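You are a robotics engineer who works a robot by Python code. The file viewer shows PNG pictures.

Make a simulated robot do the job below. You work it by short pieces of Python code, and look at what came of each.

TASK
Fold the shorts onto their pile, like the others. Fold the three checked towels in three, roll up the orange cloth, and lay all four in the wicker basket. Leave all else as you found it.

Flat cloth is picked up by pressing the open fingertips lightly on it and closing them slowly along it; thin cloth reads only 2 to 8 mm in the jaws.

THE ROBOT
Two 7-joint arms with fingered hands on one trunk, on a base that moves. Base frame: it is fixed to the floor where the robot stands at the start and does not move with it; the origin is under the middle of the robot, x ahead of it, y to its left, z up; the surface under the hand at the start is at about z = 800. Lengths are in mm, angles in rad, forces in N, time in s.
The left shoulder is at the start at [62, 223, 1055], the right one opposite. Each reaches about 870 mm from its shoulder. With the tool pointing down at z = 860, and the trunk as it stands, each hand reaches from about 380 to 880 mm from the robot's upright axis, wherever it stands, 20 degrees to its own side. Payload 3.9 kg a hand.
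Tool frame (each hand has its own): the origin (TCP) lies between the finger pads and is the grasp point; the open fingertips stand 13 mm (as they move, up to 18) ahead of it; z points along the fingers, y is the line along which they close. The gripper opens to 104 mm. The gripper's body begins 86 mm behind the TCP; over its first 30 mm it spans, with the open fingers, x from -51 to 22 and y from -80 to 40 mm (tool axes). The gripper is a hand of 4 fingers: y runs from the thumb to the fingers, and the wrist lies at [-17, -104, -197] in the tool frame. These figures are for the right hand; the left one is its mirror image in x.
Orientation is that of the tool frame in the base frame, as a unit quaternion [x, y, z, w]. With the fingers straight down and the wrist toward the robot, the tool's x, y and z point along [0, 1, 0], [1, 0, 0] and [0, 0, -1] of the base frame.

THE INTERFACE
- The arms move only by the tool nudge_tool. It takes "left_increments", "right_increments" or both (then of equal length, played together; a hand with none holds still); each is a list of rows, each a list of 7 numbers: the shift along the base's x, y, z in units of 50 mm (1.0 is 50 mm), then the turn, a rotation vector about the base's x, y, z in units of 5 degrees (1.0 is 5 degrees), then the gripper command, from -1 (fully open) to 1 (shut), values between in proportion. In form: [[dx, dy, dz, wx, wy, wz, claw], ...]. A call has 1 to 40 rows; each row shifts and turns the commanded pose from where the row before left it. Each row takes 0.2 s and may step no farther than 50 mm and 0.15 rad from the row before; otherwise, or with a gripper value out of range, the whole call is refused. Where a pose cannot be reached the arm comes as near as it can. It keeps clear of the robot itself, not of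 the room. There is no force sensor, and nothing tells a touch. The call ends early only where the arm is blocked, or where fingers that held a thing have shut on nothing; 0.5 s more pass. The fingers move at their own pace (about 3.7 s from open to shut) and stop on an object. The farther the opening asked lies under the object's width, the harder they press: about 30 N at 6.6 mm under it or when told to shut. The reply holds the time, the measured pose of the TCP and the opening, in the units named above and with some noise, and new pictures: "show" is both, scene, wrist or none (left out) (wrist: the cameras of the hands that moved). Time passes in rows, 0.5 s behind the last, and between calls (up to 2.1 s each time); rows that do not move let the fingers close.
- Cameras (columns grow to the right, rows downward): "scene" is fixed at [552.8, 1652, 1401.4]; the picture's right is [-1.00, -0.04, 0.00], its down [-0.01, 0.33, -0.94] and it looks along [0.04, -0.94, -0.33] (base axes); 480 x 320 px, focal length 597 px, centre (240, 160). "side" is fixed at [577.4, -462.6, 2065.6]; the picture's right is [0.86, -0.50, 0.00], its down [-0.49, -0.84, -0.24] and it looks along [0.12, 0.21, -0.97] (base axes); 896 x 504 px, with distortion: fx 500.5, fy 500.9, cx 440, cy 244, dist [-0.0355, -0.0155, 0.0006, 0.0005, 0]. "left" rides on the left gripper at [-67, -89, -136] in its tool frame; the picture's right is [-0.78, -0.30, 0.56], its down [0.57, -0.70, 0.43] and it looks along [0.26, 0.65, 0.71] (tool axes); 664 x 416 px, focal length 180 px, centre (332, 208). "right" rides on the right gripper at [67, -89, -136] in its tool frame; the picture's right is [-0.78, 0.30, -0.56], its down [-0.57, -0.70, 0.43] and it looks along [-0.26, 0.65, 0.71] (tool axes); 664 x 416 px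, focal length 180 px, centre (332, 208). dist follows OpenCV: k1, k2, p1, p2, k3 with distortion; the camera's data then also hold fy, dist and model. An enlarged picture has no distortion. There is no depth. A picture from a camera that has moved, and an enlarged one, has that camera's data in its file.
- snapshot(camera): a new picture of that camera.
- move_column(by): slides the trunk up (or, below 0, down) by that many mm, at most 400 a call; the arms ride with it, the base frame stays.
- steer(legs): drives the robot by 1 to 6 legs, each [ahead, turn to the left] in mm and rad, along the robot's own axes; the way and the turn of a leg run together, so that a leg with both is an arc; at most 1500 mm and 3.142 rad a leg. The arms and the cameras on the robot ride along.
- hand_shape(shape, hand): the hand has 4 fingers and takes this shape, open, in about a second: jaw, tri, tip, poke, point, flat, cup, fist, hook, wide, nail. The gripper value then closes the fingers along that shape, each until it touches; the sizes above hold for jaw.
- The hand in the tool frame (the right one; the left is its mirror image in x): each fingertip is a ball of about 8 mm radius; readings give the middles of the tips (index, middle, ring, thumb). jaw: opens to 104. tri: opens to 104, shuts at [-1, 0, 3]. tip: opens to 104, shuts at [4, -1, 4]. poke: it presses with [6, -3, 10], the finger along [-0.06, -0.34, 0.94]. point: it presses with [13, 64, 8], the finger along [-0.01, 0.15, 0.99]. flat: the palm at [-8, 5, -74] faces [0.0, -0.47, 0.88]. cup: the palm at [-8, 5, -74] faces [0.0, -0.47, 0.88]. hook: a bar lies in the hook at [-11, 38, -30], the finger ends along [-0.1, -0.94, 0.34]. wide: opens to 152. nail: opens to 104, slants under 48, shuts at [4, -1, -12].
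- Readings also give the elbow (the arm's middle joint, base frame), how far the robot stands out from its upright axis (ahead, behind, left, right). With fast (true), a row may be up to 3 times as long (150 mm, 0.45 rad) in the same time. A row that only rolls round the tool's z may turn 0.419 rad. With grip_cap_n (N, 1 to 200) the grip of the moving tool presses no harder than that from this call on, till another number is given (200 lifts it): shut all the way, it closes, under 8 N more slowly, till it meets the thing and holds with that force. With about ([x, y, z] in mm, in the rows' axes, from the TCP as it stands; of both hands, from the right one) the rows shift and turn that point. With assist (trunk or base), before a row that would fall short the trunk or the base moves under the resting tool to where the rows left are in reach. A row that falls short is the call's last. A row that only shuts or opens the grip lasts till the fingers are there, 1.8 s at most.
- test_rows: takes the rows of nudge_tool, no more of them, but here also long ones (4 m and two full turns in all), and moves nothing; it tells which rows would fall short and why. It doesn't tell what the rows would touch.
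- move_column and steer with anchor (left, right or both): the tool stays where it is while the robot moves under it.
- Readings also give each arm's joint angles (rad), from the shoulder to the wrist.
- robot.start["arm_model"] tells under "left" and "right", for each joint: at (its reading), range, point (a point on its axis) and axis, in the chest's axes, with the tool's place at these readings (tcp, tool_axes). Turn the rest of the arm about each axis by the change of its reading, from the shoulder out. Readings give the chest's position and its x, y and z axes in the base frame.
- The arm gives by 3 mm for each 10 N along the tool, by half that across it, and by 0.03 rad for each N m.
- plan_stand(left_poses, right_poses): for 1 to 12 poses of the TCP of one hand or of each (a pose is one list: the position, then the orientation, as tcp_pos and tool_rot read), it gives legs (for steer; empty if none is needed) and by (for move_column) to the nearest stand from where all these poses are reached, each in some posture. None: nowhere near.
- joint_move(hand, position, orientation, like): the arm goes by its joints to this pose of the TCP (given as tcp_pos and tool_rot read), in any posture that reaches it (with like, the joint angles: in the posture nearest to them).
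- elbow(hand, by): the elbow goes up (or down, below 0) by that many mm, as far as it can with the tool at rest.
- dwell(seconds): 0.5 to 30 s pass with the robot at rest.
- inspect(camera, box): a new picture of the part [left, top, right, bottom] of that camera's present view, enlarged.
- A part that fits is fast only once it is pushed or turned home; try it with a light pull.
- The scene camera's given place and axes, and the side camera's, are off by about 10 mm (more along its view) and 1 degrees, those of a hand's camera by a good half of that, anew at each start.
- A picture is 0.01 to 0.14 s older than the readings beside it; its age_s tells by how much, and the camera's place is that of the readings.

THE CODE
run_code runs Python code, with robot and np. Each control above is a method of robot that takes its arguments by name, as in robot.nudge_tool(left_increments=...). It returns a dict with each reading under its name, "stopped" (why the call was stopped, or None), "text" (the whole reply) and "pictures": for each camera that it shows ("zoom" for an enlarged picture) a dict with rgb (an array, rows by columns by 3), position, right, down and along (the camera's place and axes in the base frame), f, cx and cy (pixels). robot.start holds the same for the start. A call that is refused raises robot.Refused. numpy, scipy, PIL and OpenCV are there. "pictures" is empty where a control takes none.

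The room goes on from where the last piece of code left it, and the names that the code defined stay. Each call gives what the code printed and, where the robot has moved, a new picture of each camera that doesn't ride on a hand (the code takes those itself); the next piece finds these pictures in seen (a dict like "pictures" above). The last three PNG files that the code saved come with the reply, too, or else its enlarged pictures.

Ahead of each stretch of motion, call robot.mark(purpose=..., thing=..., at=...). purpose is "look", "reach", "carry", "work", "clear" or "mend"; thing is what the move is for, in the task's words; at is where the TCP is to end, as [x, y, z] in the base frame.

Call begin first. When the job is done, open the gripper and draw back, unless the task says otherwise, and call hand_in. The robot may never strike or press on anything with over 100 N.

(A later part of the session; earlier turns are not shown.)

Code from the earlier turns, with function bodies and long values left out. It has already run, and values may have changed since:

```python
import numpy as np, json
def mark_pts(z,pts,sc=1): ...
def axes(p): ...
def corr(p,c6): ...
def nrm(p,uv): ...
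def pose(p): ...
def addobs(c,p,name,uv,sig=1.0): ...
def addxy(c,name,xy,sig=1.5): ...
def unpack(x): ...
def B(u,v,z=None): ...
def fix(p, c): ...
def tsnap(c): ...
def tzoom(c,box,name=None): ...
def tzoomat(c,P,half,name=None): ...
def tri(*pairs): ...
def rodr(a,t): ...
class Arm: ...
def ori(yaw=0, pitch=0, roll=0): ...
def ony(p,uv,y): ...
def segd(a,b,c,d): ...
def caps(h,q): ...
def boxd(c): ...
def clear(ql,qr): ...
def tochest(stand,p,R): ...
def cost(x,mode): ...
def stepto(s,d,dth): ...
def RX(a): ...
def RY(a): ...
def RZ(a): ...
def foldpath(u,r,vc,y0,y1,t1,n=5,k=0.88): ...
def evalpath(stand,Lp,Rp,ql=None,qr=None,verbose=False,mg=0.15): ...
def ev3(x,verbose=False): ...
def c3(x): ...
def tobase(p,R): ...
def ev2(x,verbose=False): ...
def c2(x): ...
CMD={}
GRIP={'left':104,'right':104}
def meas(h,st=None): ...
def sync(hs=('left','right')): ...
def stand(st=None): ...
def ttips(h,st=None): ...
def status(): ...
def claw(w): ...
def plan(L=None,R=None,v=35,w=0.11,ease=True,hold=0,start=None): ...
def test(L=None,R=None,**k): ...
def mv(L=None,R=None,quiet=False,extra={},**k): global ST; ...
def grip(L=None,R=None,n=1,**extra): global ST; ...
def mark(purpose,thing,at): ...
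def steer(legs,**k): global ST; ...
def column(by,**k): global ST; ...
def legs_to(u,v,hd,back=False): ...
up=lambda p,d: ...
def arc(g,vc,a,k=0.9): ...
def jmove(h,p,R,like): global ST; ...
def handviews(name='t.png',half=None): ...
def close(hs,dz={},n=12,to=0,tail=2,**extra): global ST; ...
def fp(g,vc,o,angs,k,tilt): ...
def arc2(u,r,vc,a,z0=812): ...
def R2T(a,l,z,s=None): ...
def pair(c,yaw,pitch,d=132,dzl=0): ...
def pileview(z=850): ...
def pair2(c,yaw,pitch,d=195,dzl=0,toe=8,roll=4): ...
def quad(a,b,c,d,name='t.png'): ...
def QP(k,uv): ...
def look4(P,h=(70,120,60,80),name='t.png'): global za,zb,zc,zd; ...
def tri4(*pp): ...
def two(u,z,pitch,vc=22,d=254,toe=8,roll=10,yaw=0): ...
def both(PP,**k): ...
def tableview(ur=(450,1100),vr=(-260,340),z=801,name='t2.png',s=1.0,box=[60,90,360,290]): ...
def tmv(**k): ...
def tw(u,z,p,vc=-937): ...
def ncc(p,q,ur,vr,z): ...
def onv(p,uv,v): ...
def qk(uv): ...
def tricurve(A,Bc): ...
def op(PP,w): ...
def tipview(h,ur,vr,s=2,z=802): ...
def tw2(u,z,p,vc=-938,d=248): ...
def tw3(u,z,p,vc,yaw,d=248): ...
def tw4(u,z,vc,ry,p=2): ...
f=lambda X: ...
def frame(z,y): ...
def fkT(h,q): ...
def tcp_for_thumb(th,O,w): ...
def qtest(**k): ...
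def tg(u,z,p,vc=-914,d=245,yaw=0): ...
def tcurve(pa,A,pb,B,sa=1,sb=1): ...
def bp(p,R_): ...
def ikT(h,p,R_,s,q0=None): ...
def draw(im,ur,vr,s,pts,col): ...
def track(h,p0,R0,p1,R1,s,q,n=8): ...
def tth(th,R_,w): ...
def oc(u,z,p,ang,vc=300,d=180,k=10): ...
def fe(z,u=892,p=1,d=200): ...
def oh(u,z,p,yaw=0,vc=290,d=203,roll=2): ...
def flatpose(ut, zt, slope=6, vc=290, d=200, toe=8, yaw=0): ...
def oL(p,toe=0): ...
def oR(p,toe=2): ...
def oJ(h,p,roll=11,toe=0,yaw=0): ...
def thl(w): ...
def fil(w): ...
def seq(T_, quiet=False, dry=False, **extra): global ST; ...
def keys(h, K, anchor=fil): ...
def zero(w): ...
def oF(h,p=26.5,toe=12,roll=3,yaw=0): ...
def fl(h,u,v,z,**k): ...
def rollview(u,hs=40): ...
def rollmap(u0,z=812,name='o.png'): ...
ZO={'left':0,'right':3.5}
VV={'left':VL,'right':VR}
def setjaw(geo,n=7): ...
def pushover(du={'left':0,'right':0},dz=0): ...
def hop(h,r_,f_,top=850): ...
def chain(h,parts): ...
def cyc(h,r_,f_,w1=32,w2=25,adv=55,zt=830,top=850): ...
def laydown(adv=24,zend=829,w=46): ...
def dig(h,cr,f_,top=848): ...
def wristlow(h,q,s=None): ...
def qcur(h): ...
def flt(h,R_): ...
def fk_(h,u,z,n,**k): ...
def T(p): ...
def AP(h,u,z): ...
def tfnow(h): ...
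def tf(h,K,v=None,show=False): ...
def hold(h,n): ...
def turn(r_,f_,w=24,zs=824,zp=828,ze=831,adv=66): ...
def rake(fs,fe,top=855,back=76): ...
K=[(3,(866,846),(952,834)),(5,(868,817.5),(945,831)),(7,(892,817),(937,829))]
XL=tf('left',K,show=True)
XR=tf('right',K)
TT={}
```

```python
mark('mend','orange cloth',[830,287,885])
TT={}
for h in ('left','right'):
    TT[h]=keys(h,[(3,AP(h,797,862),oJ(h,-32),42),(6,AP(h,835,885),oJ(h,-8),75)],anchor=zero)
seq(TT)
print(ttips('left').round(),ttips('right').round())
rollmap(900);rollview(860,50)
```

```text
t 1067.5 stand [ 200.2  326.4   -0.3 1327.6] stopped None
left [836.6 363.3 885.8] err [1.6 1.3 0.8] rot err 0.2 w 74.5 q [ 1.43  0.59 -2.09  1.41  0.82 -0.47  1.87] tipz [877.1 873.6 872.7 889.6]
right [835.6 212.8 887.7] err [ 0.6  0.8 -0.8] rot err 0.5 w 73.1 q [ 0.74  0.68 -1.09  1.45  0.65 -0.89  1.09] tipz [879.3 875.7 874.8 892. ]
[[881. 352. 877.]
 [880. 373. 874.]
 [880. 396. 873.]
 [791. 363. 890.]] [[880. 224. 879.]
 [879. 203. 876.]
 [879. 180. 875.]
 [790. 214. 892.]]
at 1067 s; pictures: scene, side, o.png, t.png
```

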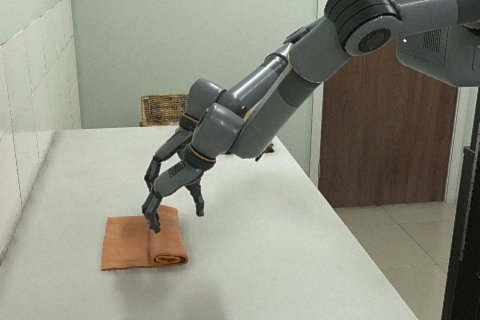

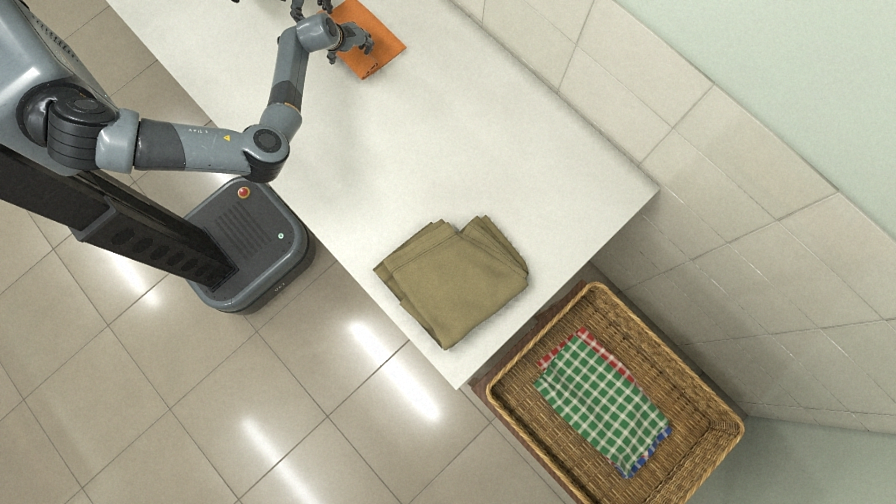

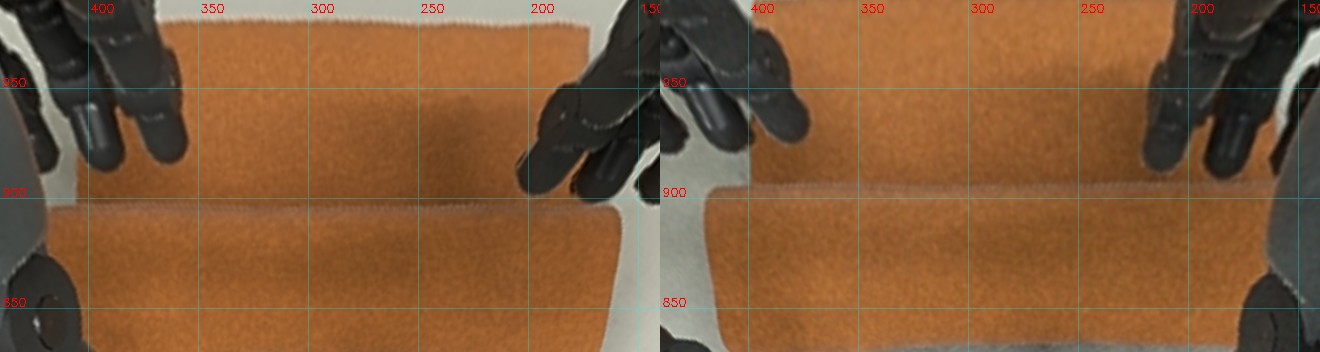

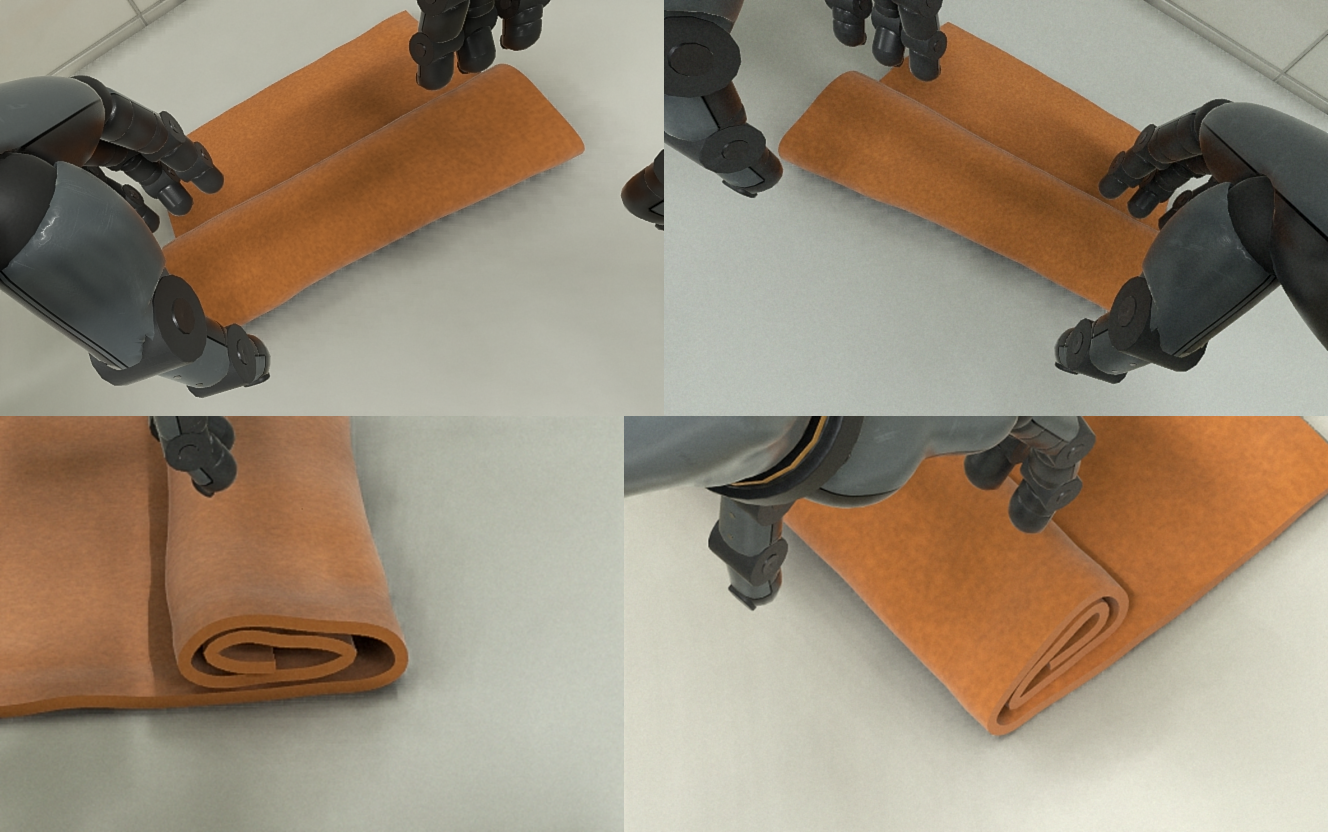

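```python
def tipsT(h,w):
    f=(104-w)/104
    o=np.array([[12,59,3],[-11,60,4],[-35,60,0],[0,-60,1.]]); c=np.array([[7,8,4],[-11,8,4],[-30,8,0],[0,-9,3.]])
    t=o*(1-f)+c*f
    if h=='left': t[:,0]*=-1
    return t
def oC(h,p=0): return oJ(h,p,5,17)
for h in ('left','right'):
    print(h, oC(h).apply(tipsT(h,25)).round(1), 'cam', oC(h).apply([-67 if h=='left' else 67,-89,-136]).round())
VC={'left':287+63,'right':287-63}
def CP(h,u,z): return np.array([u,VC[h],z+ZO[h]+3])
TT={h:keys(h,[(9,CP(h,908,846),oC(h),25),(3,CP(h,904,826),oC(h),25),(9,CP(h,834,825),oC(h),25)],anchor=zero) for h in VC}
seq(TT,dry=True)
```

```text
left [[ 16.9 -14.1  -3. ]
 [ 22.7   4.2  -4.9]
 [ 28.7  23.7  -2.7]
 [-20.4   6.   -2.5]] cam [-101.  -26.  141.]
right [[ 16.9  14.1  -3. ]
 [ 22.7  -4.2  -4.9]
 [ 28.7 -23.7  -2.7]
 [-20.4  -6.   -2.5]] cam [-101.   26.  141.]
every row is in reach
left fingertips at the last pose, as now bent (base frame): [[781.0, 512.0, 825.0], [783.0, 534.0, 823.0], [785.0, 556.0, 824.0], [692.0, 530.0, 826.0]]
right fingertips at the last pose, as now bent (base frame): [[798.0, 435.0, 828.0], [809.0, 416.0, 826.0], [820.0, 396.0, 82
at 1067 s; pictures: scene, side
```

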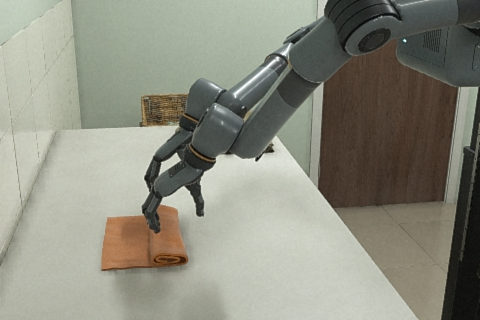

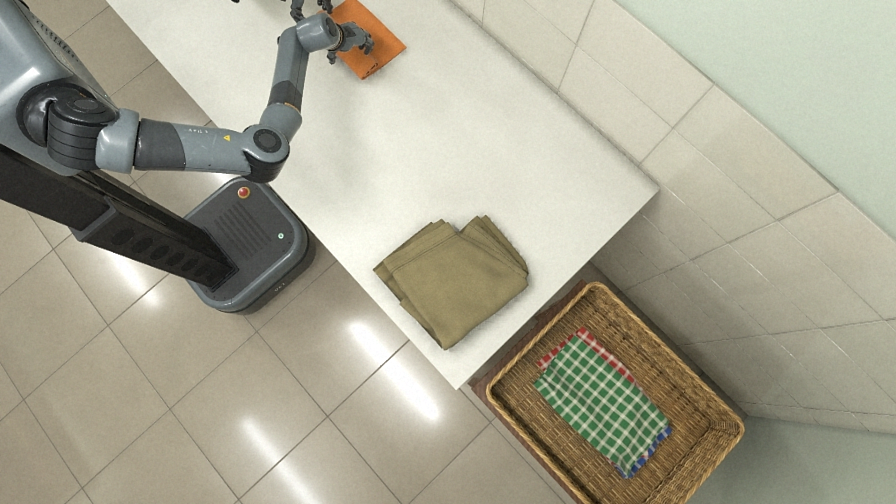

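```python
mark('mend','orange cloth',[834,287,828])
seq(TT)
print(ttips('left').round(),ttips('right').round())
rollmap(850);rollview(840,55)
```

```text
t 1072.5 stand [ 199.9  326.1   -0.3 1326.6] stopped None
left [835.3 351.7 828.9] err [1.3 1.7 0.9] rot err 0.2 w 24.9 q [ 1.13  0.53 -1.87  1.22  0.46 -0.43  1.59] tipz [825.6 824.3 825.  825.9]
right [834.4 224.2 831. ] err [ 0.4  0.2 -0.5] rot err 0.5 w 26.6 q [ 0.69  0.61 -1.17  1.31  0.52 -0.63  0.85] tipz [827.5 826.  827.3 828.2]
[[852. 337. 826.]
 [857. 356. 824.]
 [863. 375. 825.]
 [815. 358. 826.]] [[852. 239. 828.]
 [857. 220. 826.]
 [863. 200. 827.]
 [815. 218. 828.]]
at 1073 s; pictures: scene, side, o.png, t.png
```

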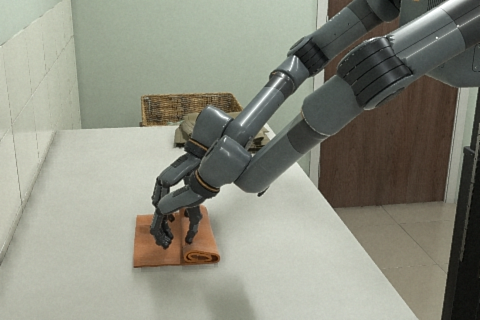

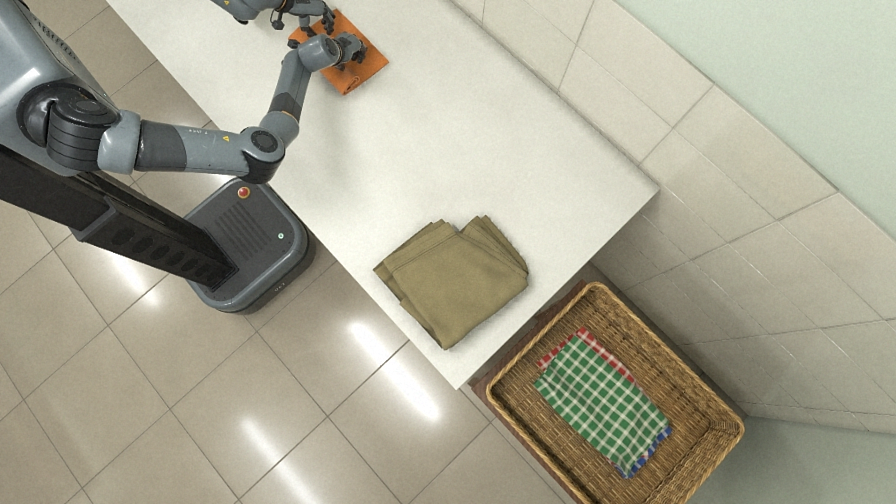

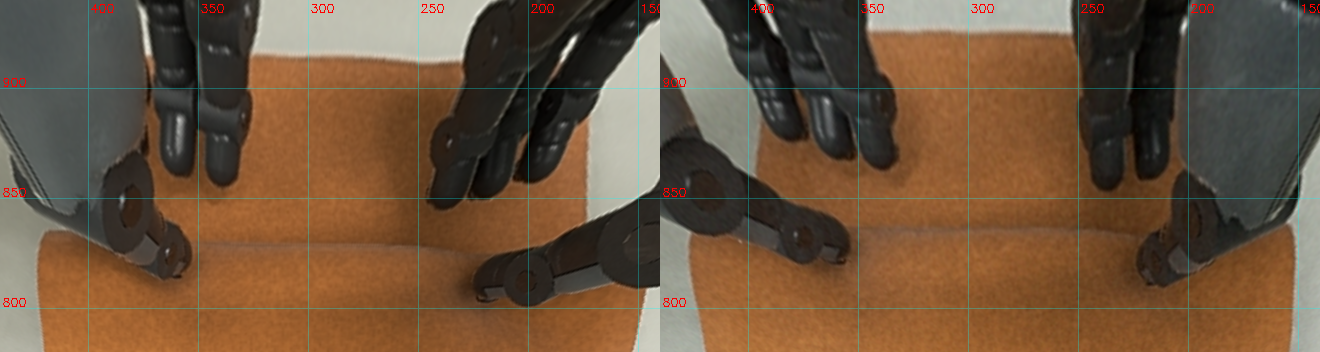

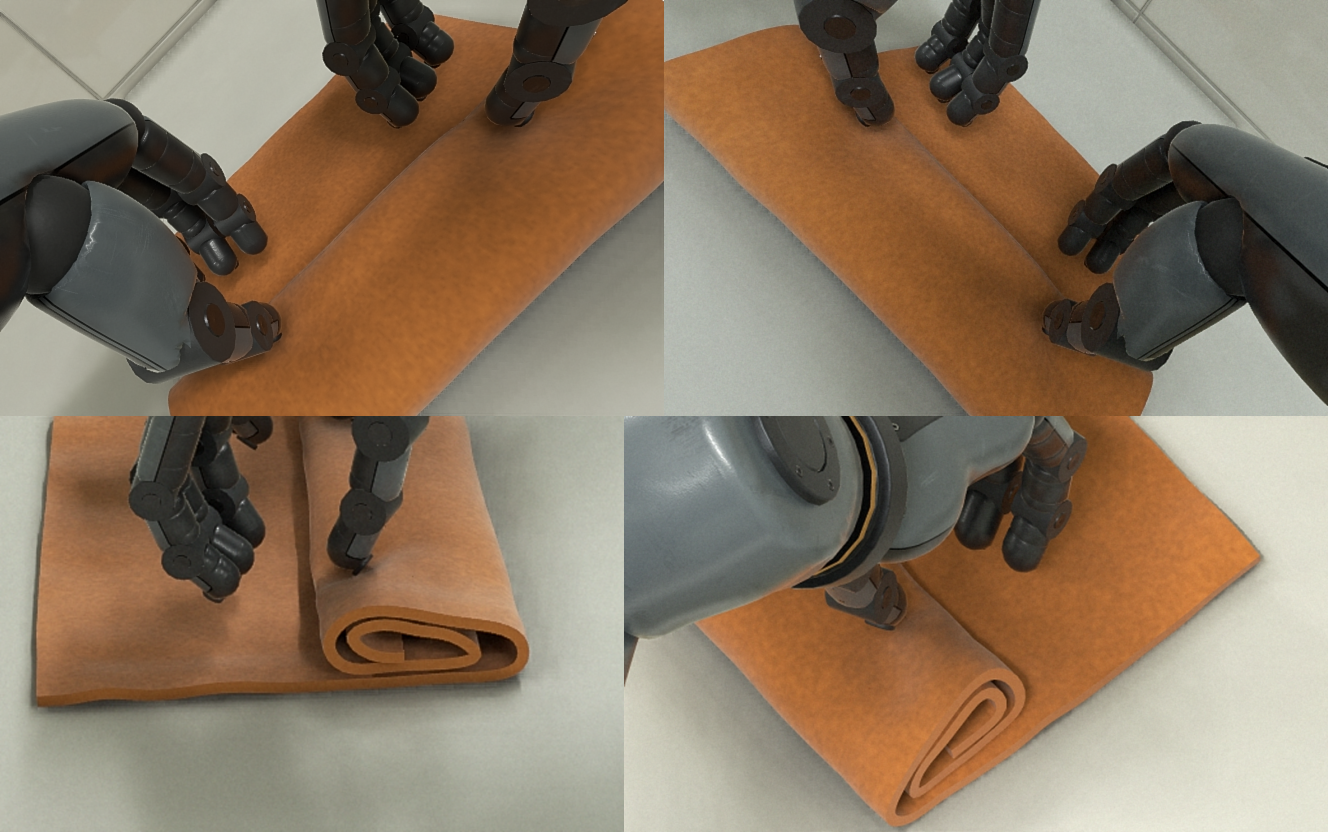

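```python
TT={h:keys(h,[(5,AP(h,815,826),oJ(h,-21.5),27)],anchor=thl) for h in VV}
for h in VV:
    p_,R_,w=TT[h][-1]; print((p_+R_.apply(tipsT(h,w))).round(1))
seq(TT)
print(ttips('left').round(1),ttips('right').round(1))
```

```text
[[855.6 353.5 809.8]
 [854.4 372.4 806. ]
 [854.4 393.1 806.1]
 [815.  361.9 825.4]]
[[855.6 220.5 813.3]
 [854.4 201.6 809.5]
 [854.4 180.9 809.6]
 [815.  212.1 828.9]]
t 1074.1 stand [ 199.5  326.2   -0.3 1326.6] stopped None
left [837.5 363.6 820.7] err [0.9 1.2 1.2] rot err 0.4 w 26.3 q [ 1.25  0.36 -1.89  0.96  1.53 -0.58  1.08] tipz [811.3 807.6 807.8 825.9]
right [837.1 212.6 823.7] err [0.5 0.9 0.7] rot err 0.6 w 29.1 q [ 0.85  0.46 -1.12  1.01  0.98 -0.92  0.8 ] tipz [813.9 810.4 810.6 829.5]
[[855.1 354.  811.3]
 [855.  373.8 807.6]
 [855.5 394.5 807.8]
 [816.  362.5 825.9]] [[855.4 222.3 813.9]
 [855.2 201.9 810.4]
 [854.9 182.2 810.6]
 [814.6 213.4 829.5]]
at 1074 s; pictures: scene, side
```

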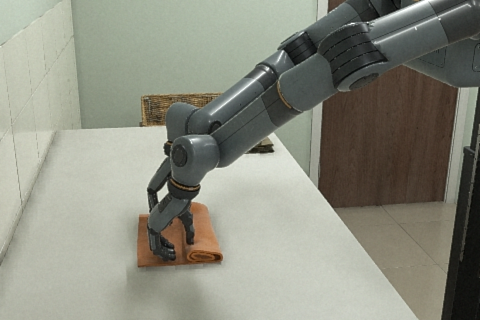

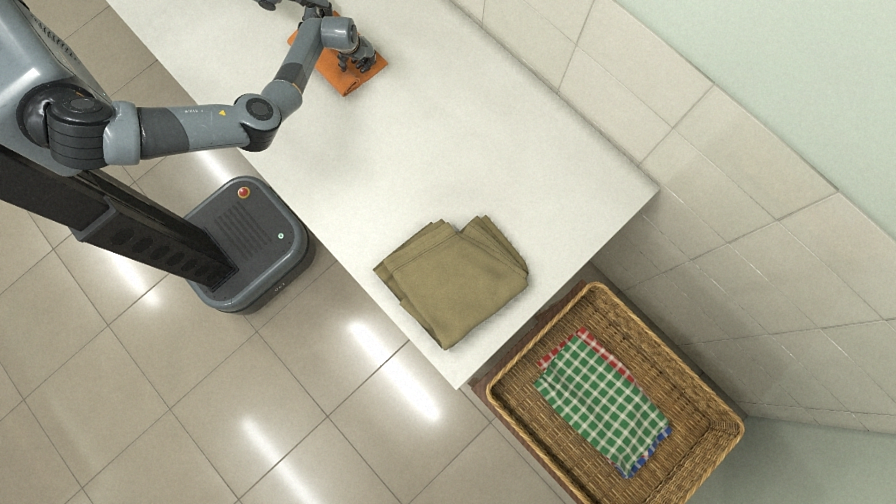

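```python
a,b=tfnow('left'); print(a,b)
K=[(15,(738,825),(b[0],b[1]+0.3))]
seq({h:tf(h,K) for h in VV})
print(ttips('left').round(1),ttips('right').round(1))
rollmap(790);rollview(760,55)
```

```text
(np.float64(815.0), np.float64(826.0)) (np.float64(855.7200233980531), np.float64(807.9553813750608))
t 1078.3 stand [ 199.9  326.3   -0.3 1325.8] stopped None
left [799.5 363.3 820.1] err [2.  0.9 0.7] rot err 0.4 w 99.4 q [ 1.18  0.59 -1.95  1.36  0.54 -0.54  1.92] tipz [812.2 806.3 805.8 827.3]
right [798.6 211.4 823.4] err [ 1.2 -0.2  0.5] rot err 0.8 w 100.2 q [ 0.61  0.65 -1.13  1.43  0.47 -0.79  1.18] tipz [815.3 810.6 809.8 828.2]
[[855.1 350.3 812.2]
 [856.2 372.6 806.3]
 [856.2 396.6 805.8]
 [741.1 363.1 827.3]] [[855.9 224.1 815.3]
 [855.5 200.9 810.6]
 [855.8 177.3 809.8]
 [739.3 210.5 828.2]]
at 1078 s; pictures: scene, side, o.png, t.png
```

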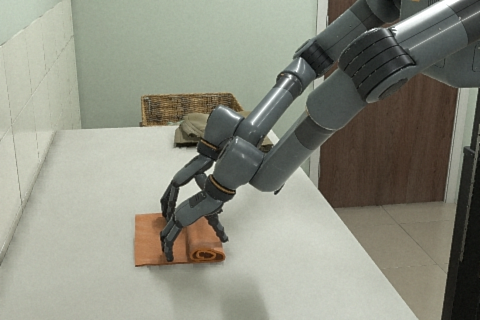

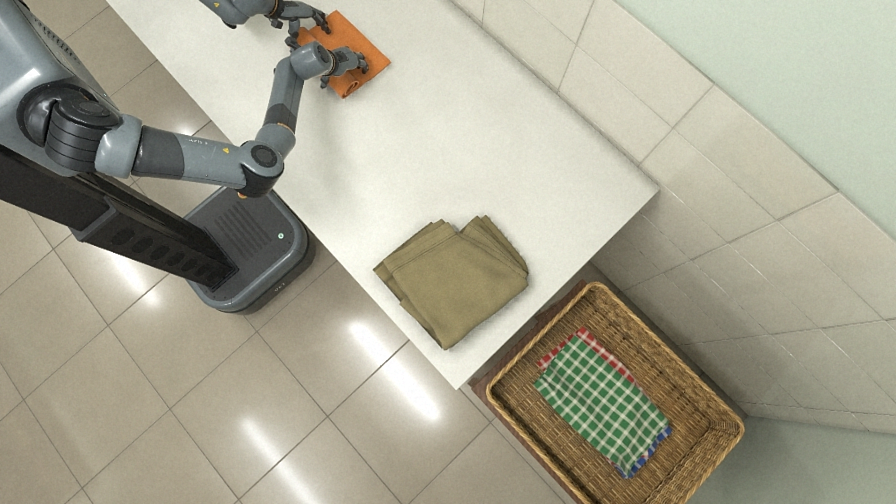

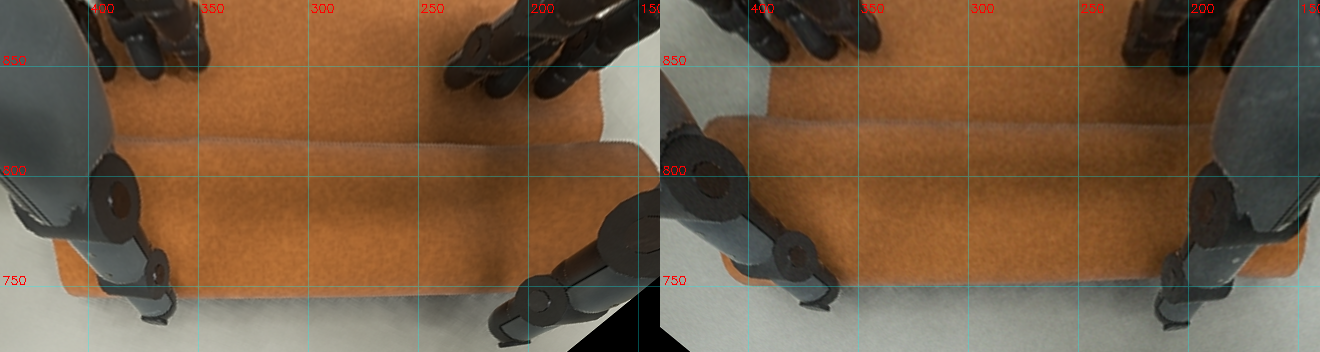

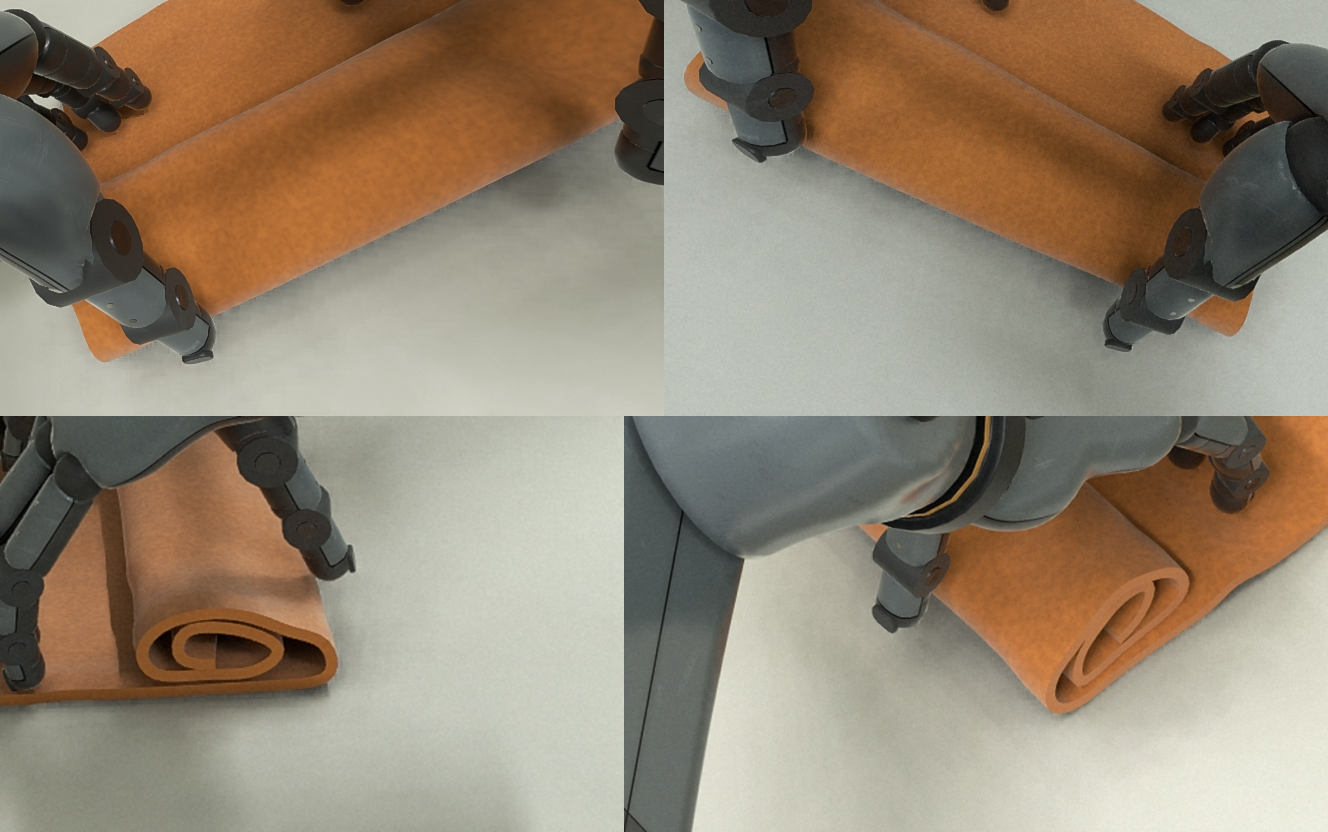

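```python
K=[(3,(746,843),(857,816)),(10,(826,840),(874,822)),(4,(832,813.5),(873,808.2)),(10,(784,813),(873,808.2))]
XL=tf('left',K,show=True); XR=tf('right',K)
seq({'left':XL,'right':XR})
print(ttips('left').round(1),ttips('right').round(1))
rollmap(780);rollview(760,45)
```

```text
[740. 833.] [856. 811.] p -10 w 101 
[743. 840.] [856. 814.] p -12 w 99 
[746. 843.] [857. 816.] p -13 w 97 
[751. 843.] [858. 817.] p -13 w 93 
[758. 843.] [860. 818.] p -13 w 87 
[767. 843.] [862. 819.] p -13 w 80 !
[777. 843.] [864. 820.] p -14 w 72 !
[788. 842.] [866. 820.] p -14 w 64 !
[798. 842.] [869. 821.] p -15 w 56 !
[808. 842.] [871. 821.] p -16 w 49 !
[816. 841.] [872. 822.] p -17 w 42 !
[822. 841.] [874. 822.] p -18 w 37 
[826. 840.] [874. 822.] p -18 w 34 
[828. 836.] [874. 820.] p -17 w 31 
[830. 826.] [874. 815.] p -12 w 27 
[831. 818.] [873. 810.] p -7 w 25 
[832. 814.] [873. 808.] p -5 w 24 
[831. 813.] [873. 808.] p -5 w 24 
[830. 813.] [873. 808.] p -4 w 26 
[827. 813.] [873. 808.] p -4 w 28 
[824. 813.] [873. 808.] p -4 w 32 
[820. 813.] [873. 808.] p -3 w 36 
[814. 813.] [873. 808.] p -3 w 41 
[808. 813.] [873. 808.] p -3 w 48 !
[801. 813.] [873. 808.] p -2 w 55 !
[793. 813.] [873. 808.] p -2 w 63 !
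[784. 813.] [873. 808.] p -2 w 72 !
t 1084.2 stand [ 199.3  326.    -0.3 1327.2] stopped None
left [830.2 362.7 814.6] err [1.4 0.3 1.2] rot err 0.5 w 71.4 q [ 1.15  0.52 -1.96  1.21  0.41 -0.49  2.02] tipz [811.6 807.2 806.1 813.4]
right [829.2 212.  817.9] err [0.3 0.4 1. ] rot err 0.5 w 74.2 q [ 0.62  0.59 -1.13  1.29  0.37 -0.68  1.2 ] tipz [814.5 811.7 810.1 816.6]
[[873.6 350.3 811.6]
 [872.9 372.1 807.2]
 [874.2 394.9 806.1]
 [786.5 361.7 813.4]] [[872.4 223.5 814.5]
 [877.8 201.8 811.7]
 [876.5 178.7 810.1]
 [782.5 212.1 816.6]]
at 1084 s; pictures: scene, side, o.png, t.png
```

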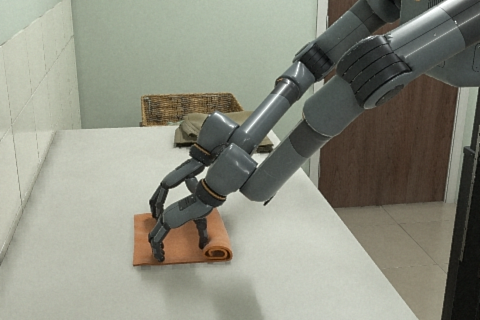

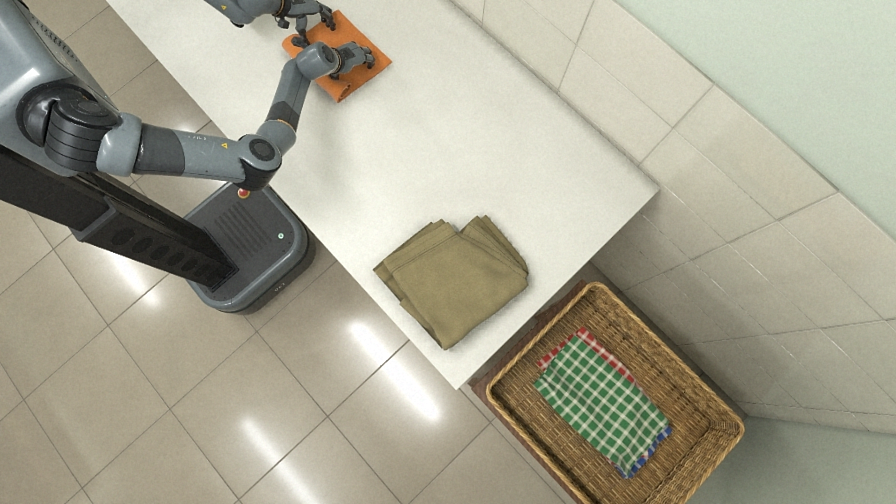

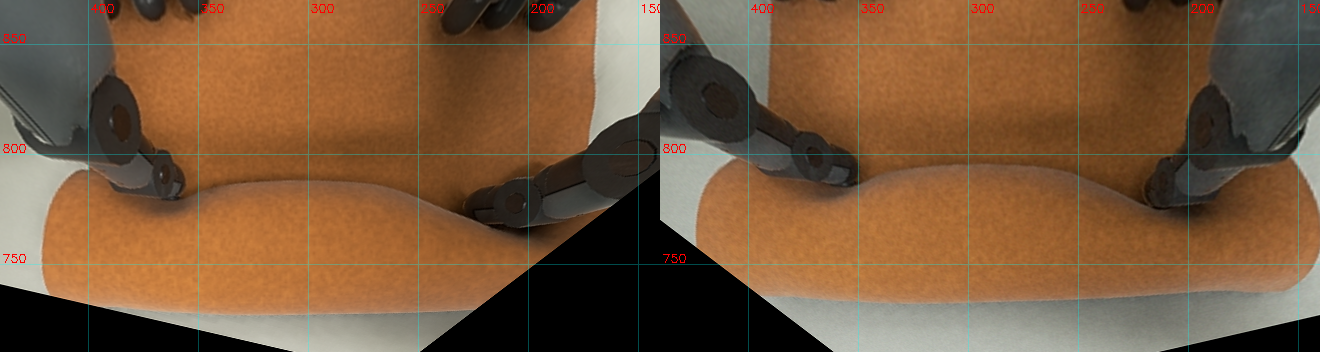

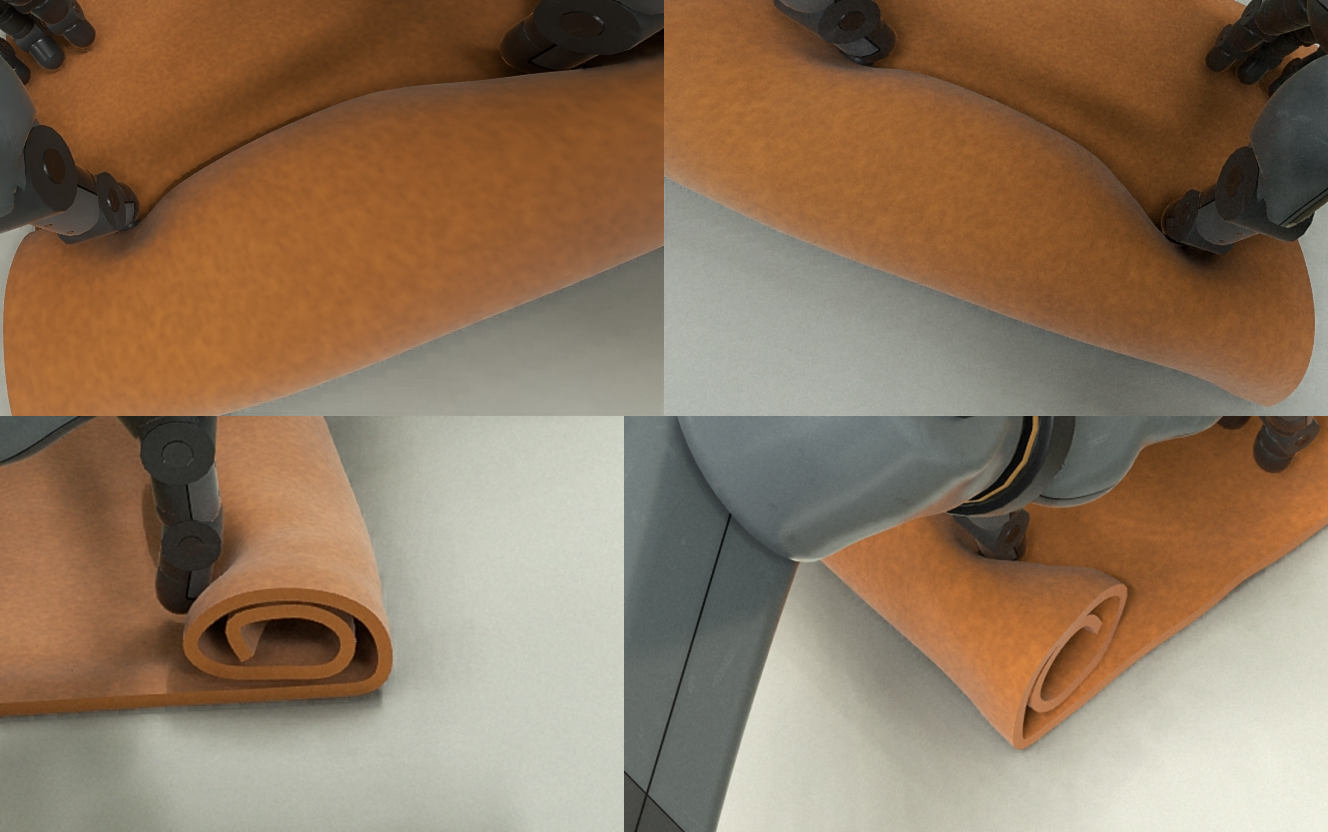

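```python
K=[(4,(788,846),(872,826)),(5,(745,850),(826,822)),(3,(727,846),(806,813.5)),(5,(704,832),(782,813))]
XL=tf('left',K,show=True); XR=tf('right',K)
seq({'left':XL,'right':XR})
print(ttips('left').round(1),ttips('right').round(1))
rollmap(760);rollview(750,42)
```

```text
[786. 824.] [873. 815.] p -5 w 70 
[788. 835.] [873. 821.] p -8 w 69 
[788. 842.] [872. 824.] p -11 w 69 
[788. 846.] [872. 826.] p -12 w 69 
[785. 847.] [868. 826.] p -13 w 69 
[776. 848.] [859. 825.] p -14 w 69 
[765. 849.] [847. 824.] p -16 w 69 
[754. 850.] [836. 823.] p -17 w 68 
[745. 850.] [826. 822.] p -18 w 68 
[738. 849.] [819. 819.] p -19 w 68 
[732. 848.] [812. 816.] p -21 w 68 
[727. 846.] [806. 814.] p -21 w 68 
[722. 844.] [800. 813.] p -20 w 67 
[717. 842.] [795. 813.] p -19 w 66 
[712. 839.] [790. 813.] p -17 w 65 
[708. 836.] [786. 813.] p -15 w 64 
[704. 832.] [782. 813.] p -12 w 63 
STOPPED stopped in row 3 (right hand): the held thing left the tool; the commanded pose is now the measured one
t 1085.3 stand [ 200.3  326.    -0.3 1327.6] stopped stopped in row 3 (right hand): the held thing left the tool; the commanded pose is now the measured one
left [832.7 363.3 835.1] err [0. 0. 0.] rot err 0.0 w 70.0 q [ 1.33  0.5  -2.09  1.25  0.87 -0.43  1.81] tipz [825.2 821.  822.4 839.4]
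right [832.4 210.3 838.5] err [0. 0. 0.] rot err 0.0 w 66.9 q [ 0.74  0.61 -1.16  1.3   0.68 -0.81  1.07] tipz [829.6 824.9 824.6 843.3]
[[874.1 352.  825.2]
 [873.1 373.7 821. ]
 [873.3 395.9 822.4]
 [789.8 362.8 839.4]] [[873.6 221.3 829.6]
 [872.1 200.  824.9]
 [872.5 177.3 824.6]
 [790.4 211.1 843.3]]
at 1085 s; pictures: scene, side, o.png, t.png
```

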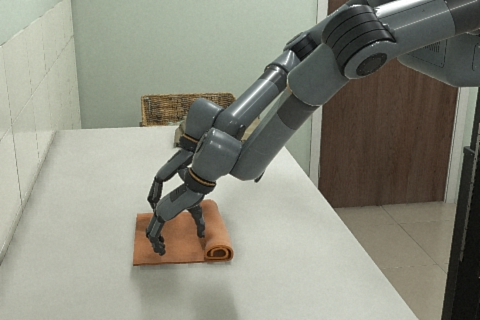

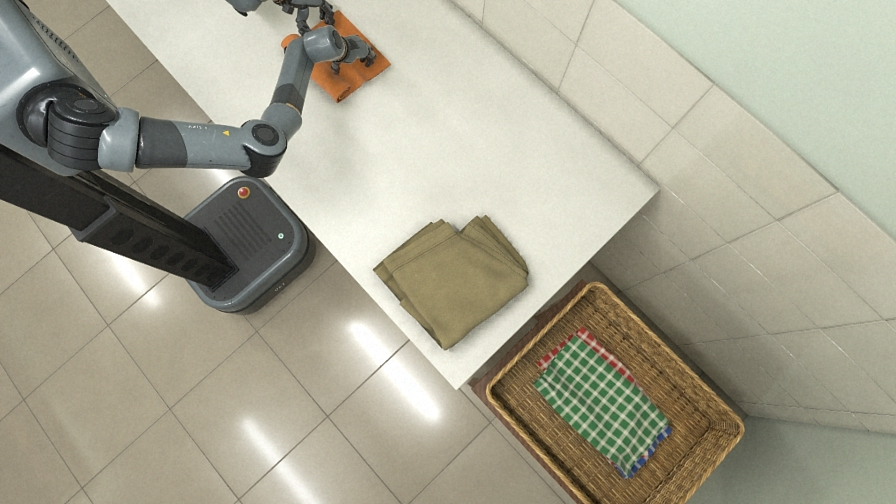

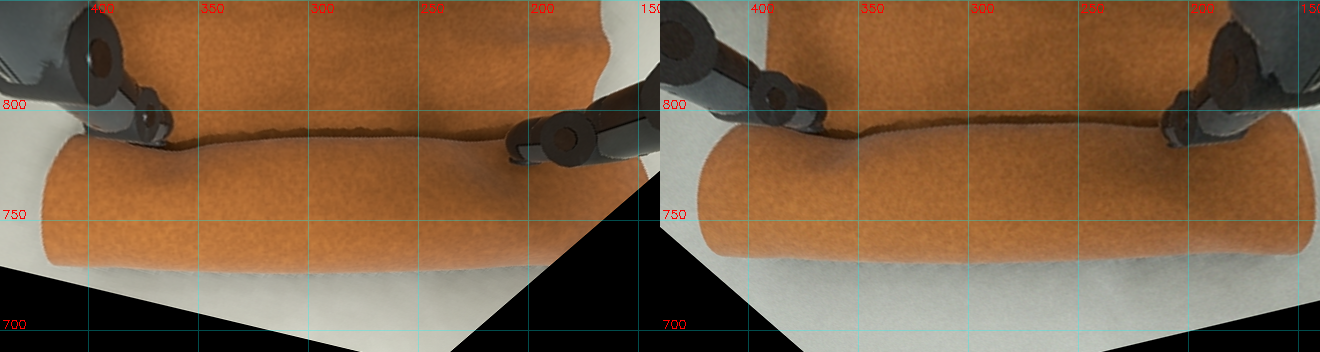

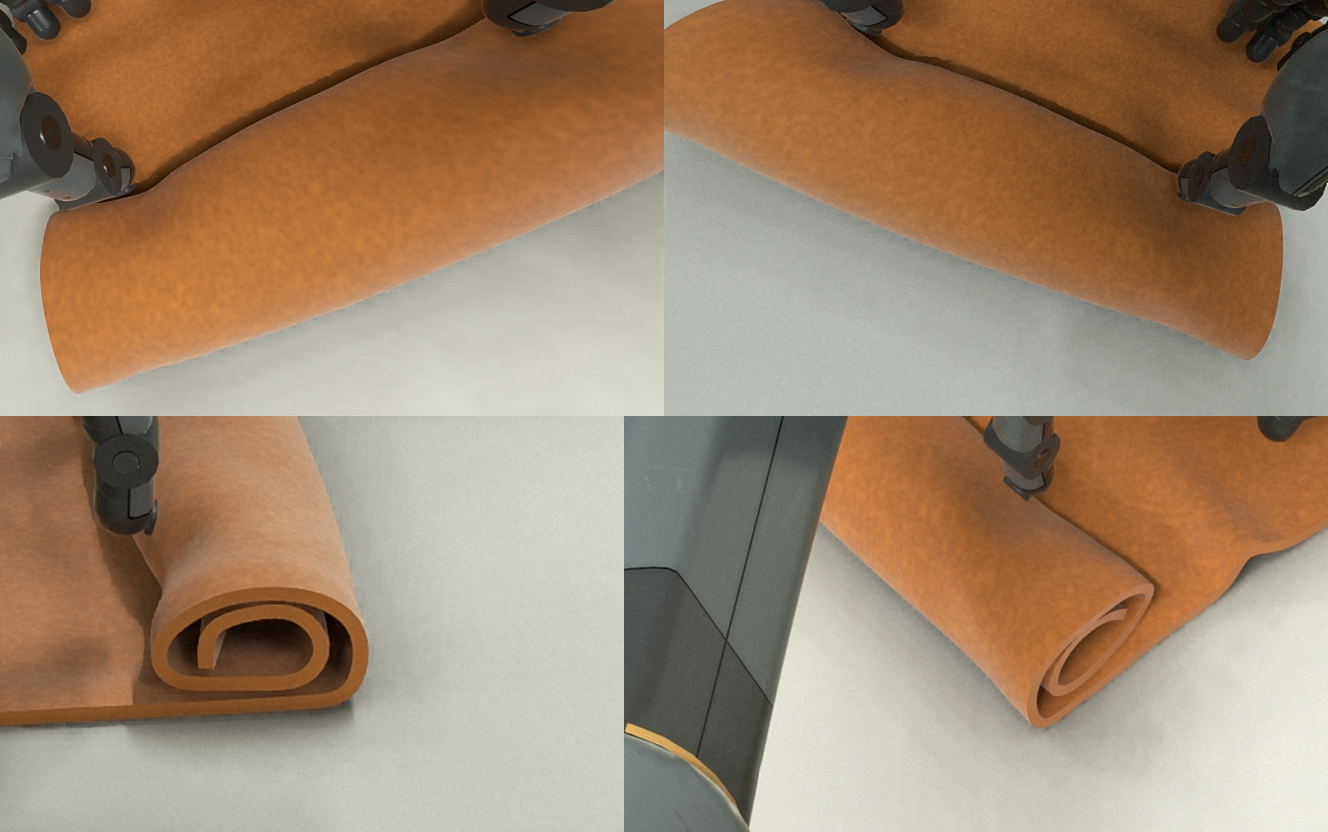

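```python
GRIP['left']=70.;GRIP['right']=68.
TT={h:keys(h,[(2,AP(h,868,830),oJ(h,-13),69)],anchor=fil) for h in VV}
K=[(5,(745,852),(826,822)),(3,(727,848),(806,814)),(10,(674,832),(752,813))]
for h in VV:
    c0,g0=CMD[h],GRIP[h]
    CMD[h]=(TT[h][-1][0],TT[h][-1][1]); GRIP[h]=TT[h][-1][2]
    TT[h]=TT[h]+tf(h,K)
    CMD[h],GRIP[h]=c0,g0
seq(TT)
print(ttips('left').round(1),ttips('right').round(1))
rollmap(740);rollview(720,42)
```

```text
t 1089.8 stand [ 199.9  326.4   -0.3 1327.9] stopped None
left [713.6 362.1 825.9] err [-0.2 -0.2  0.7] rot err 0.1 w 65.0 q [ 1.24  0.69 -2.06  1.66  0.46 -0.64  2.12] tipz [816.2 811.8 811.2 832.3]
right [713.1 211.9 829.6] err [-0.7  0.2  0.9] rot err 0.1 w 63.3 q [ 0.5   0.8  -1.16  1.73  0.44 -0.9   1.28] tipz [820.  815.4 815.  835.7]
[[751.5 351.8 816.2]
 [750.3 371.9 811.8]
 [750.5 394.2 811.2]
 [673.7 361.5 832.3]] [[750.9 222.3 820. ]
 [749.7 201.4 815.4]
 [751.1 180.  815. ]
 [672.3 212.8 835.7]]
at 1090 s; pictures: scene, side, o.png, t.png
```

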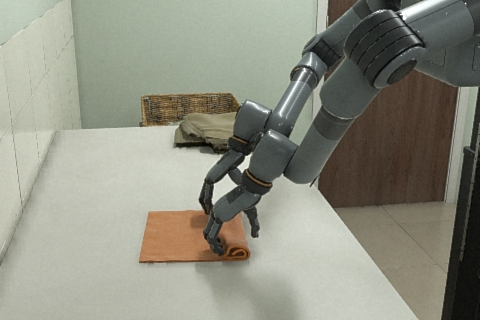

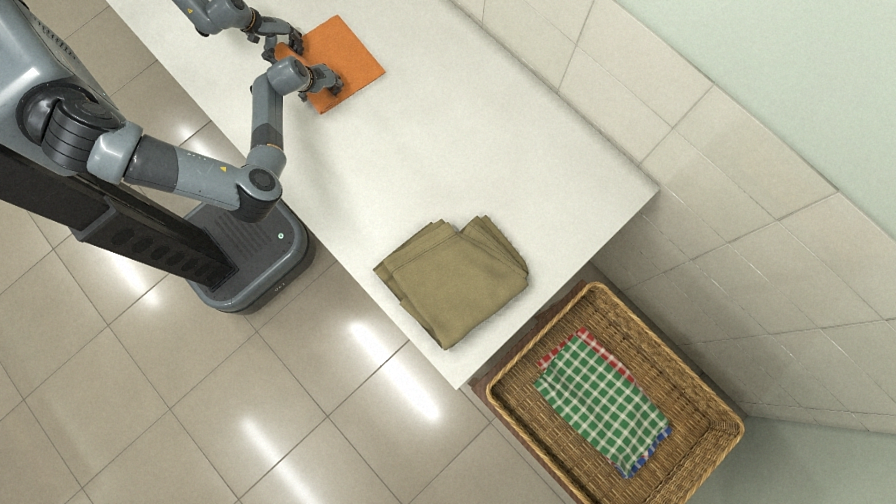

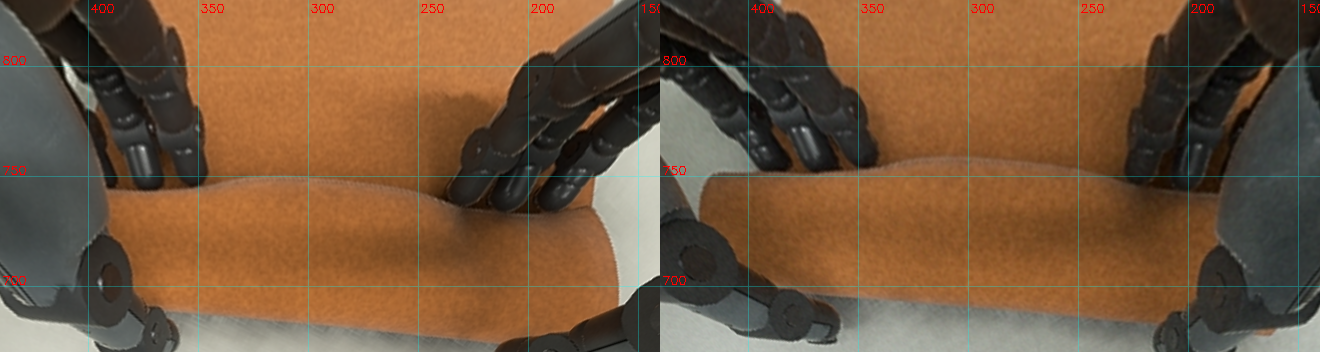

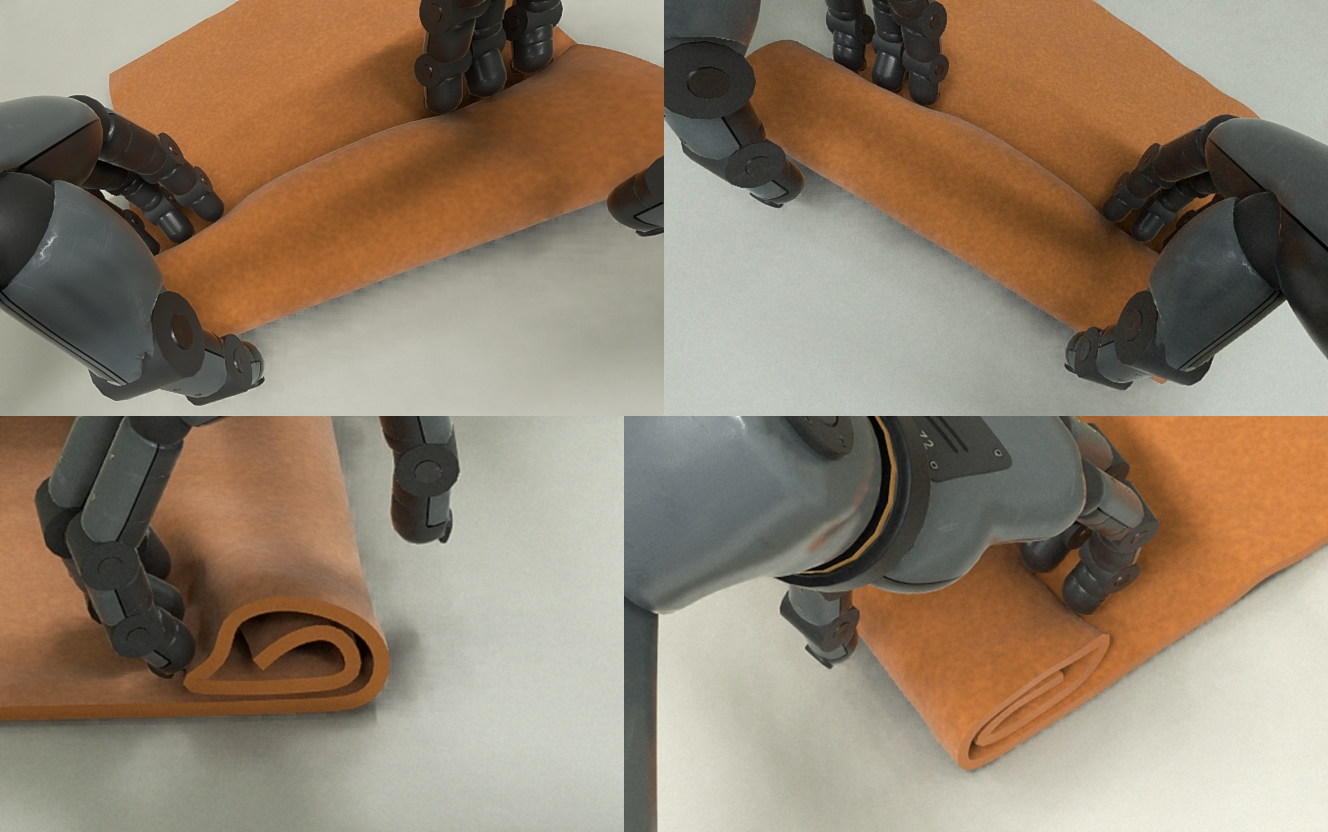

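```python
mark('work','orange cloth',[710,287,824])
def pinchK(r_,ft,zf):
    return [(4,(r_-18,828),(ft+28,842)),(5,(r_-15,807.3),(ft+7,zf+10)),(3,(r_-8,807.3),(ft,zf)),(5,(ft-23,zf-11.5),(ft,zf-1))]
XL=tf('left',pinchK(690,722,828),show=True); XR=tf('right',pinchK(683,717,825),show=True)
for h,X in (('left',XL),('right',XR)):
    q=qcur(h); o=[]
    for p_,R_,w in X[::2]:
        q,e=ikT(h,p_,R_,stand(),q); o.append(round(float(wristlow(h,q))))
    print(h,o)
seq({'left':XL,'right':XR},dry=True)
```

```text
[673. 832.] [752. 824.] p -4 w 62 
[673. 831.] [751. 833.] p 3 w 61 
[672. 830.] [751. 840.] p 9 w 62 
[672. 828.] [750. 842.] p 12 w 62 
[672. 825.] [748. 842.] p 14 w 60 
[673. 820.] [743. 841.] p 18 w 57 
[673. 814.] [738. 840.] p 24 w 53 
[674. 809.] [733. 839.] p 29 w 49 
[675. 807.] [729. 838.] p 31 w 45 
[677. 807.] [726. 835.] p 31 w 39 
[679. 807.] [723. 830.] p 30 w 32 !
[682. 807.] [722. 828.] p 30 w 28 
[685. 808.] [722. 828.] p 31 w 25 
[688. 809.] [722. 827.] p 31 w 21 
[691. 811.] [722. 827.] p 31 w 17 
[695. 814.] [722. 827.] p 30 w 13 
[699. 816.] [722. 827.] p 29 w 8 
[671. 832.] [751. 824.] p -4 w 63 
[668. 831.] [749. 833.] p 3 w 64 
[666. 830.] [747. 840.] p 8 w 65 
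[665. 828.] [745. 842.] p 11 w 64 
[665. 825.] [742. 842.] p 14 w 61 
[666. 820.] [737. 841.] p 18 w 57 
[666. 814.] [732. 839.] p 22 w 53 
[667. 809.] [728. 837.] p 26 w 49 
[668. 807.] [724. 835.] p 28 w 45 
[670. 807.] [721. 832.] p 27 w 39 
[672. 807.] [718. 827.] p 26 w 33 !
[675. 807.] [717. 825.] p 25 w 28 
[678. 808.] [717. 825.] p 26 w 25 
[681. 809.] [717. 824.] p 27 w 21 
[685. 810.] [717. 824.] p 27 w 17 
[689. 812.] [717. 824.] p 28 w 13 
[694. 814.] [717. 824.] p 29 w 8 
left [951, 927, 911, 878, 850, 851, 848, 849, 857]
right [957, 927, 909, 874, 851, 854, 851, 849, 846]
every row is in reach
left fingertips at the last pose, as now bent (base frame): [[648.0, 507.0, 842.0], [646.0, 528.0, 838.0], [641.0, 549.0, 838.0], [578.0, 501.0, 803.0]]
right fingertips at the last pose, as now bent (base frame): [[672.0, 380.0, 842.0], [678.0, 360.0, 839.0], [684.0, 338.0, 83
at 1090 s; pictures: scene, side
```

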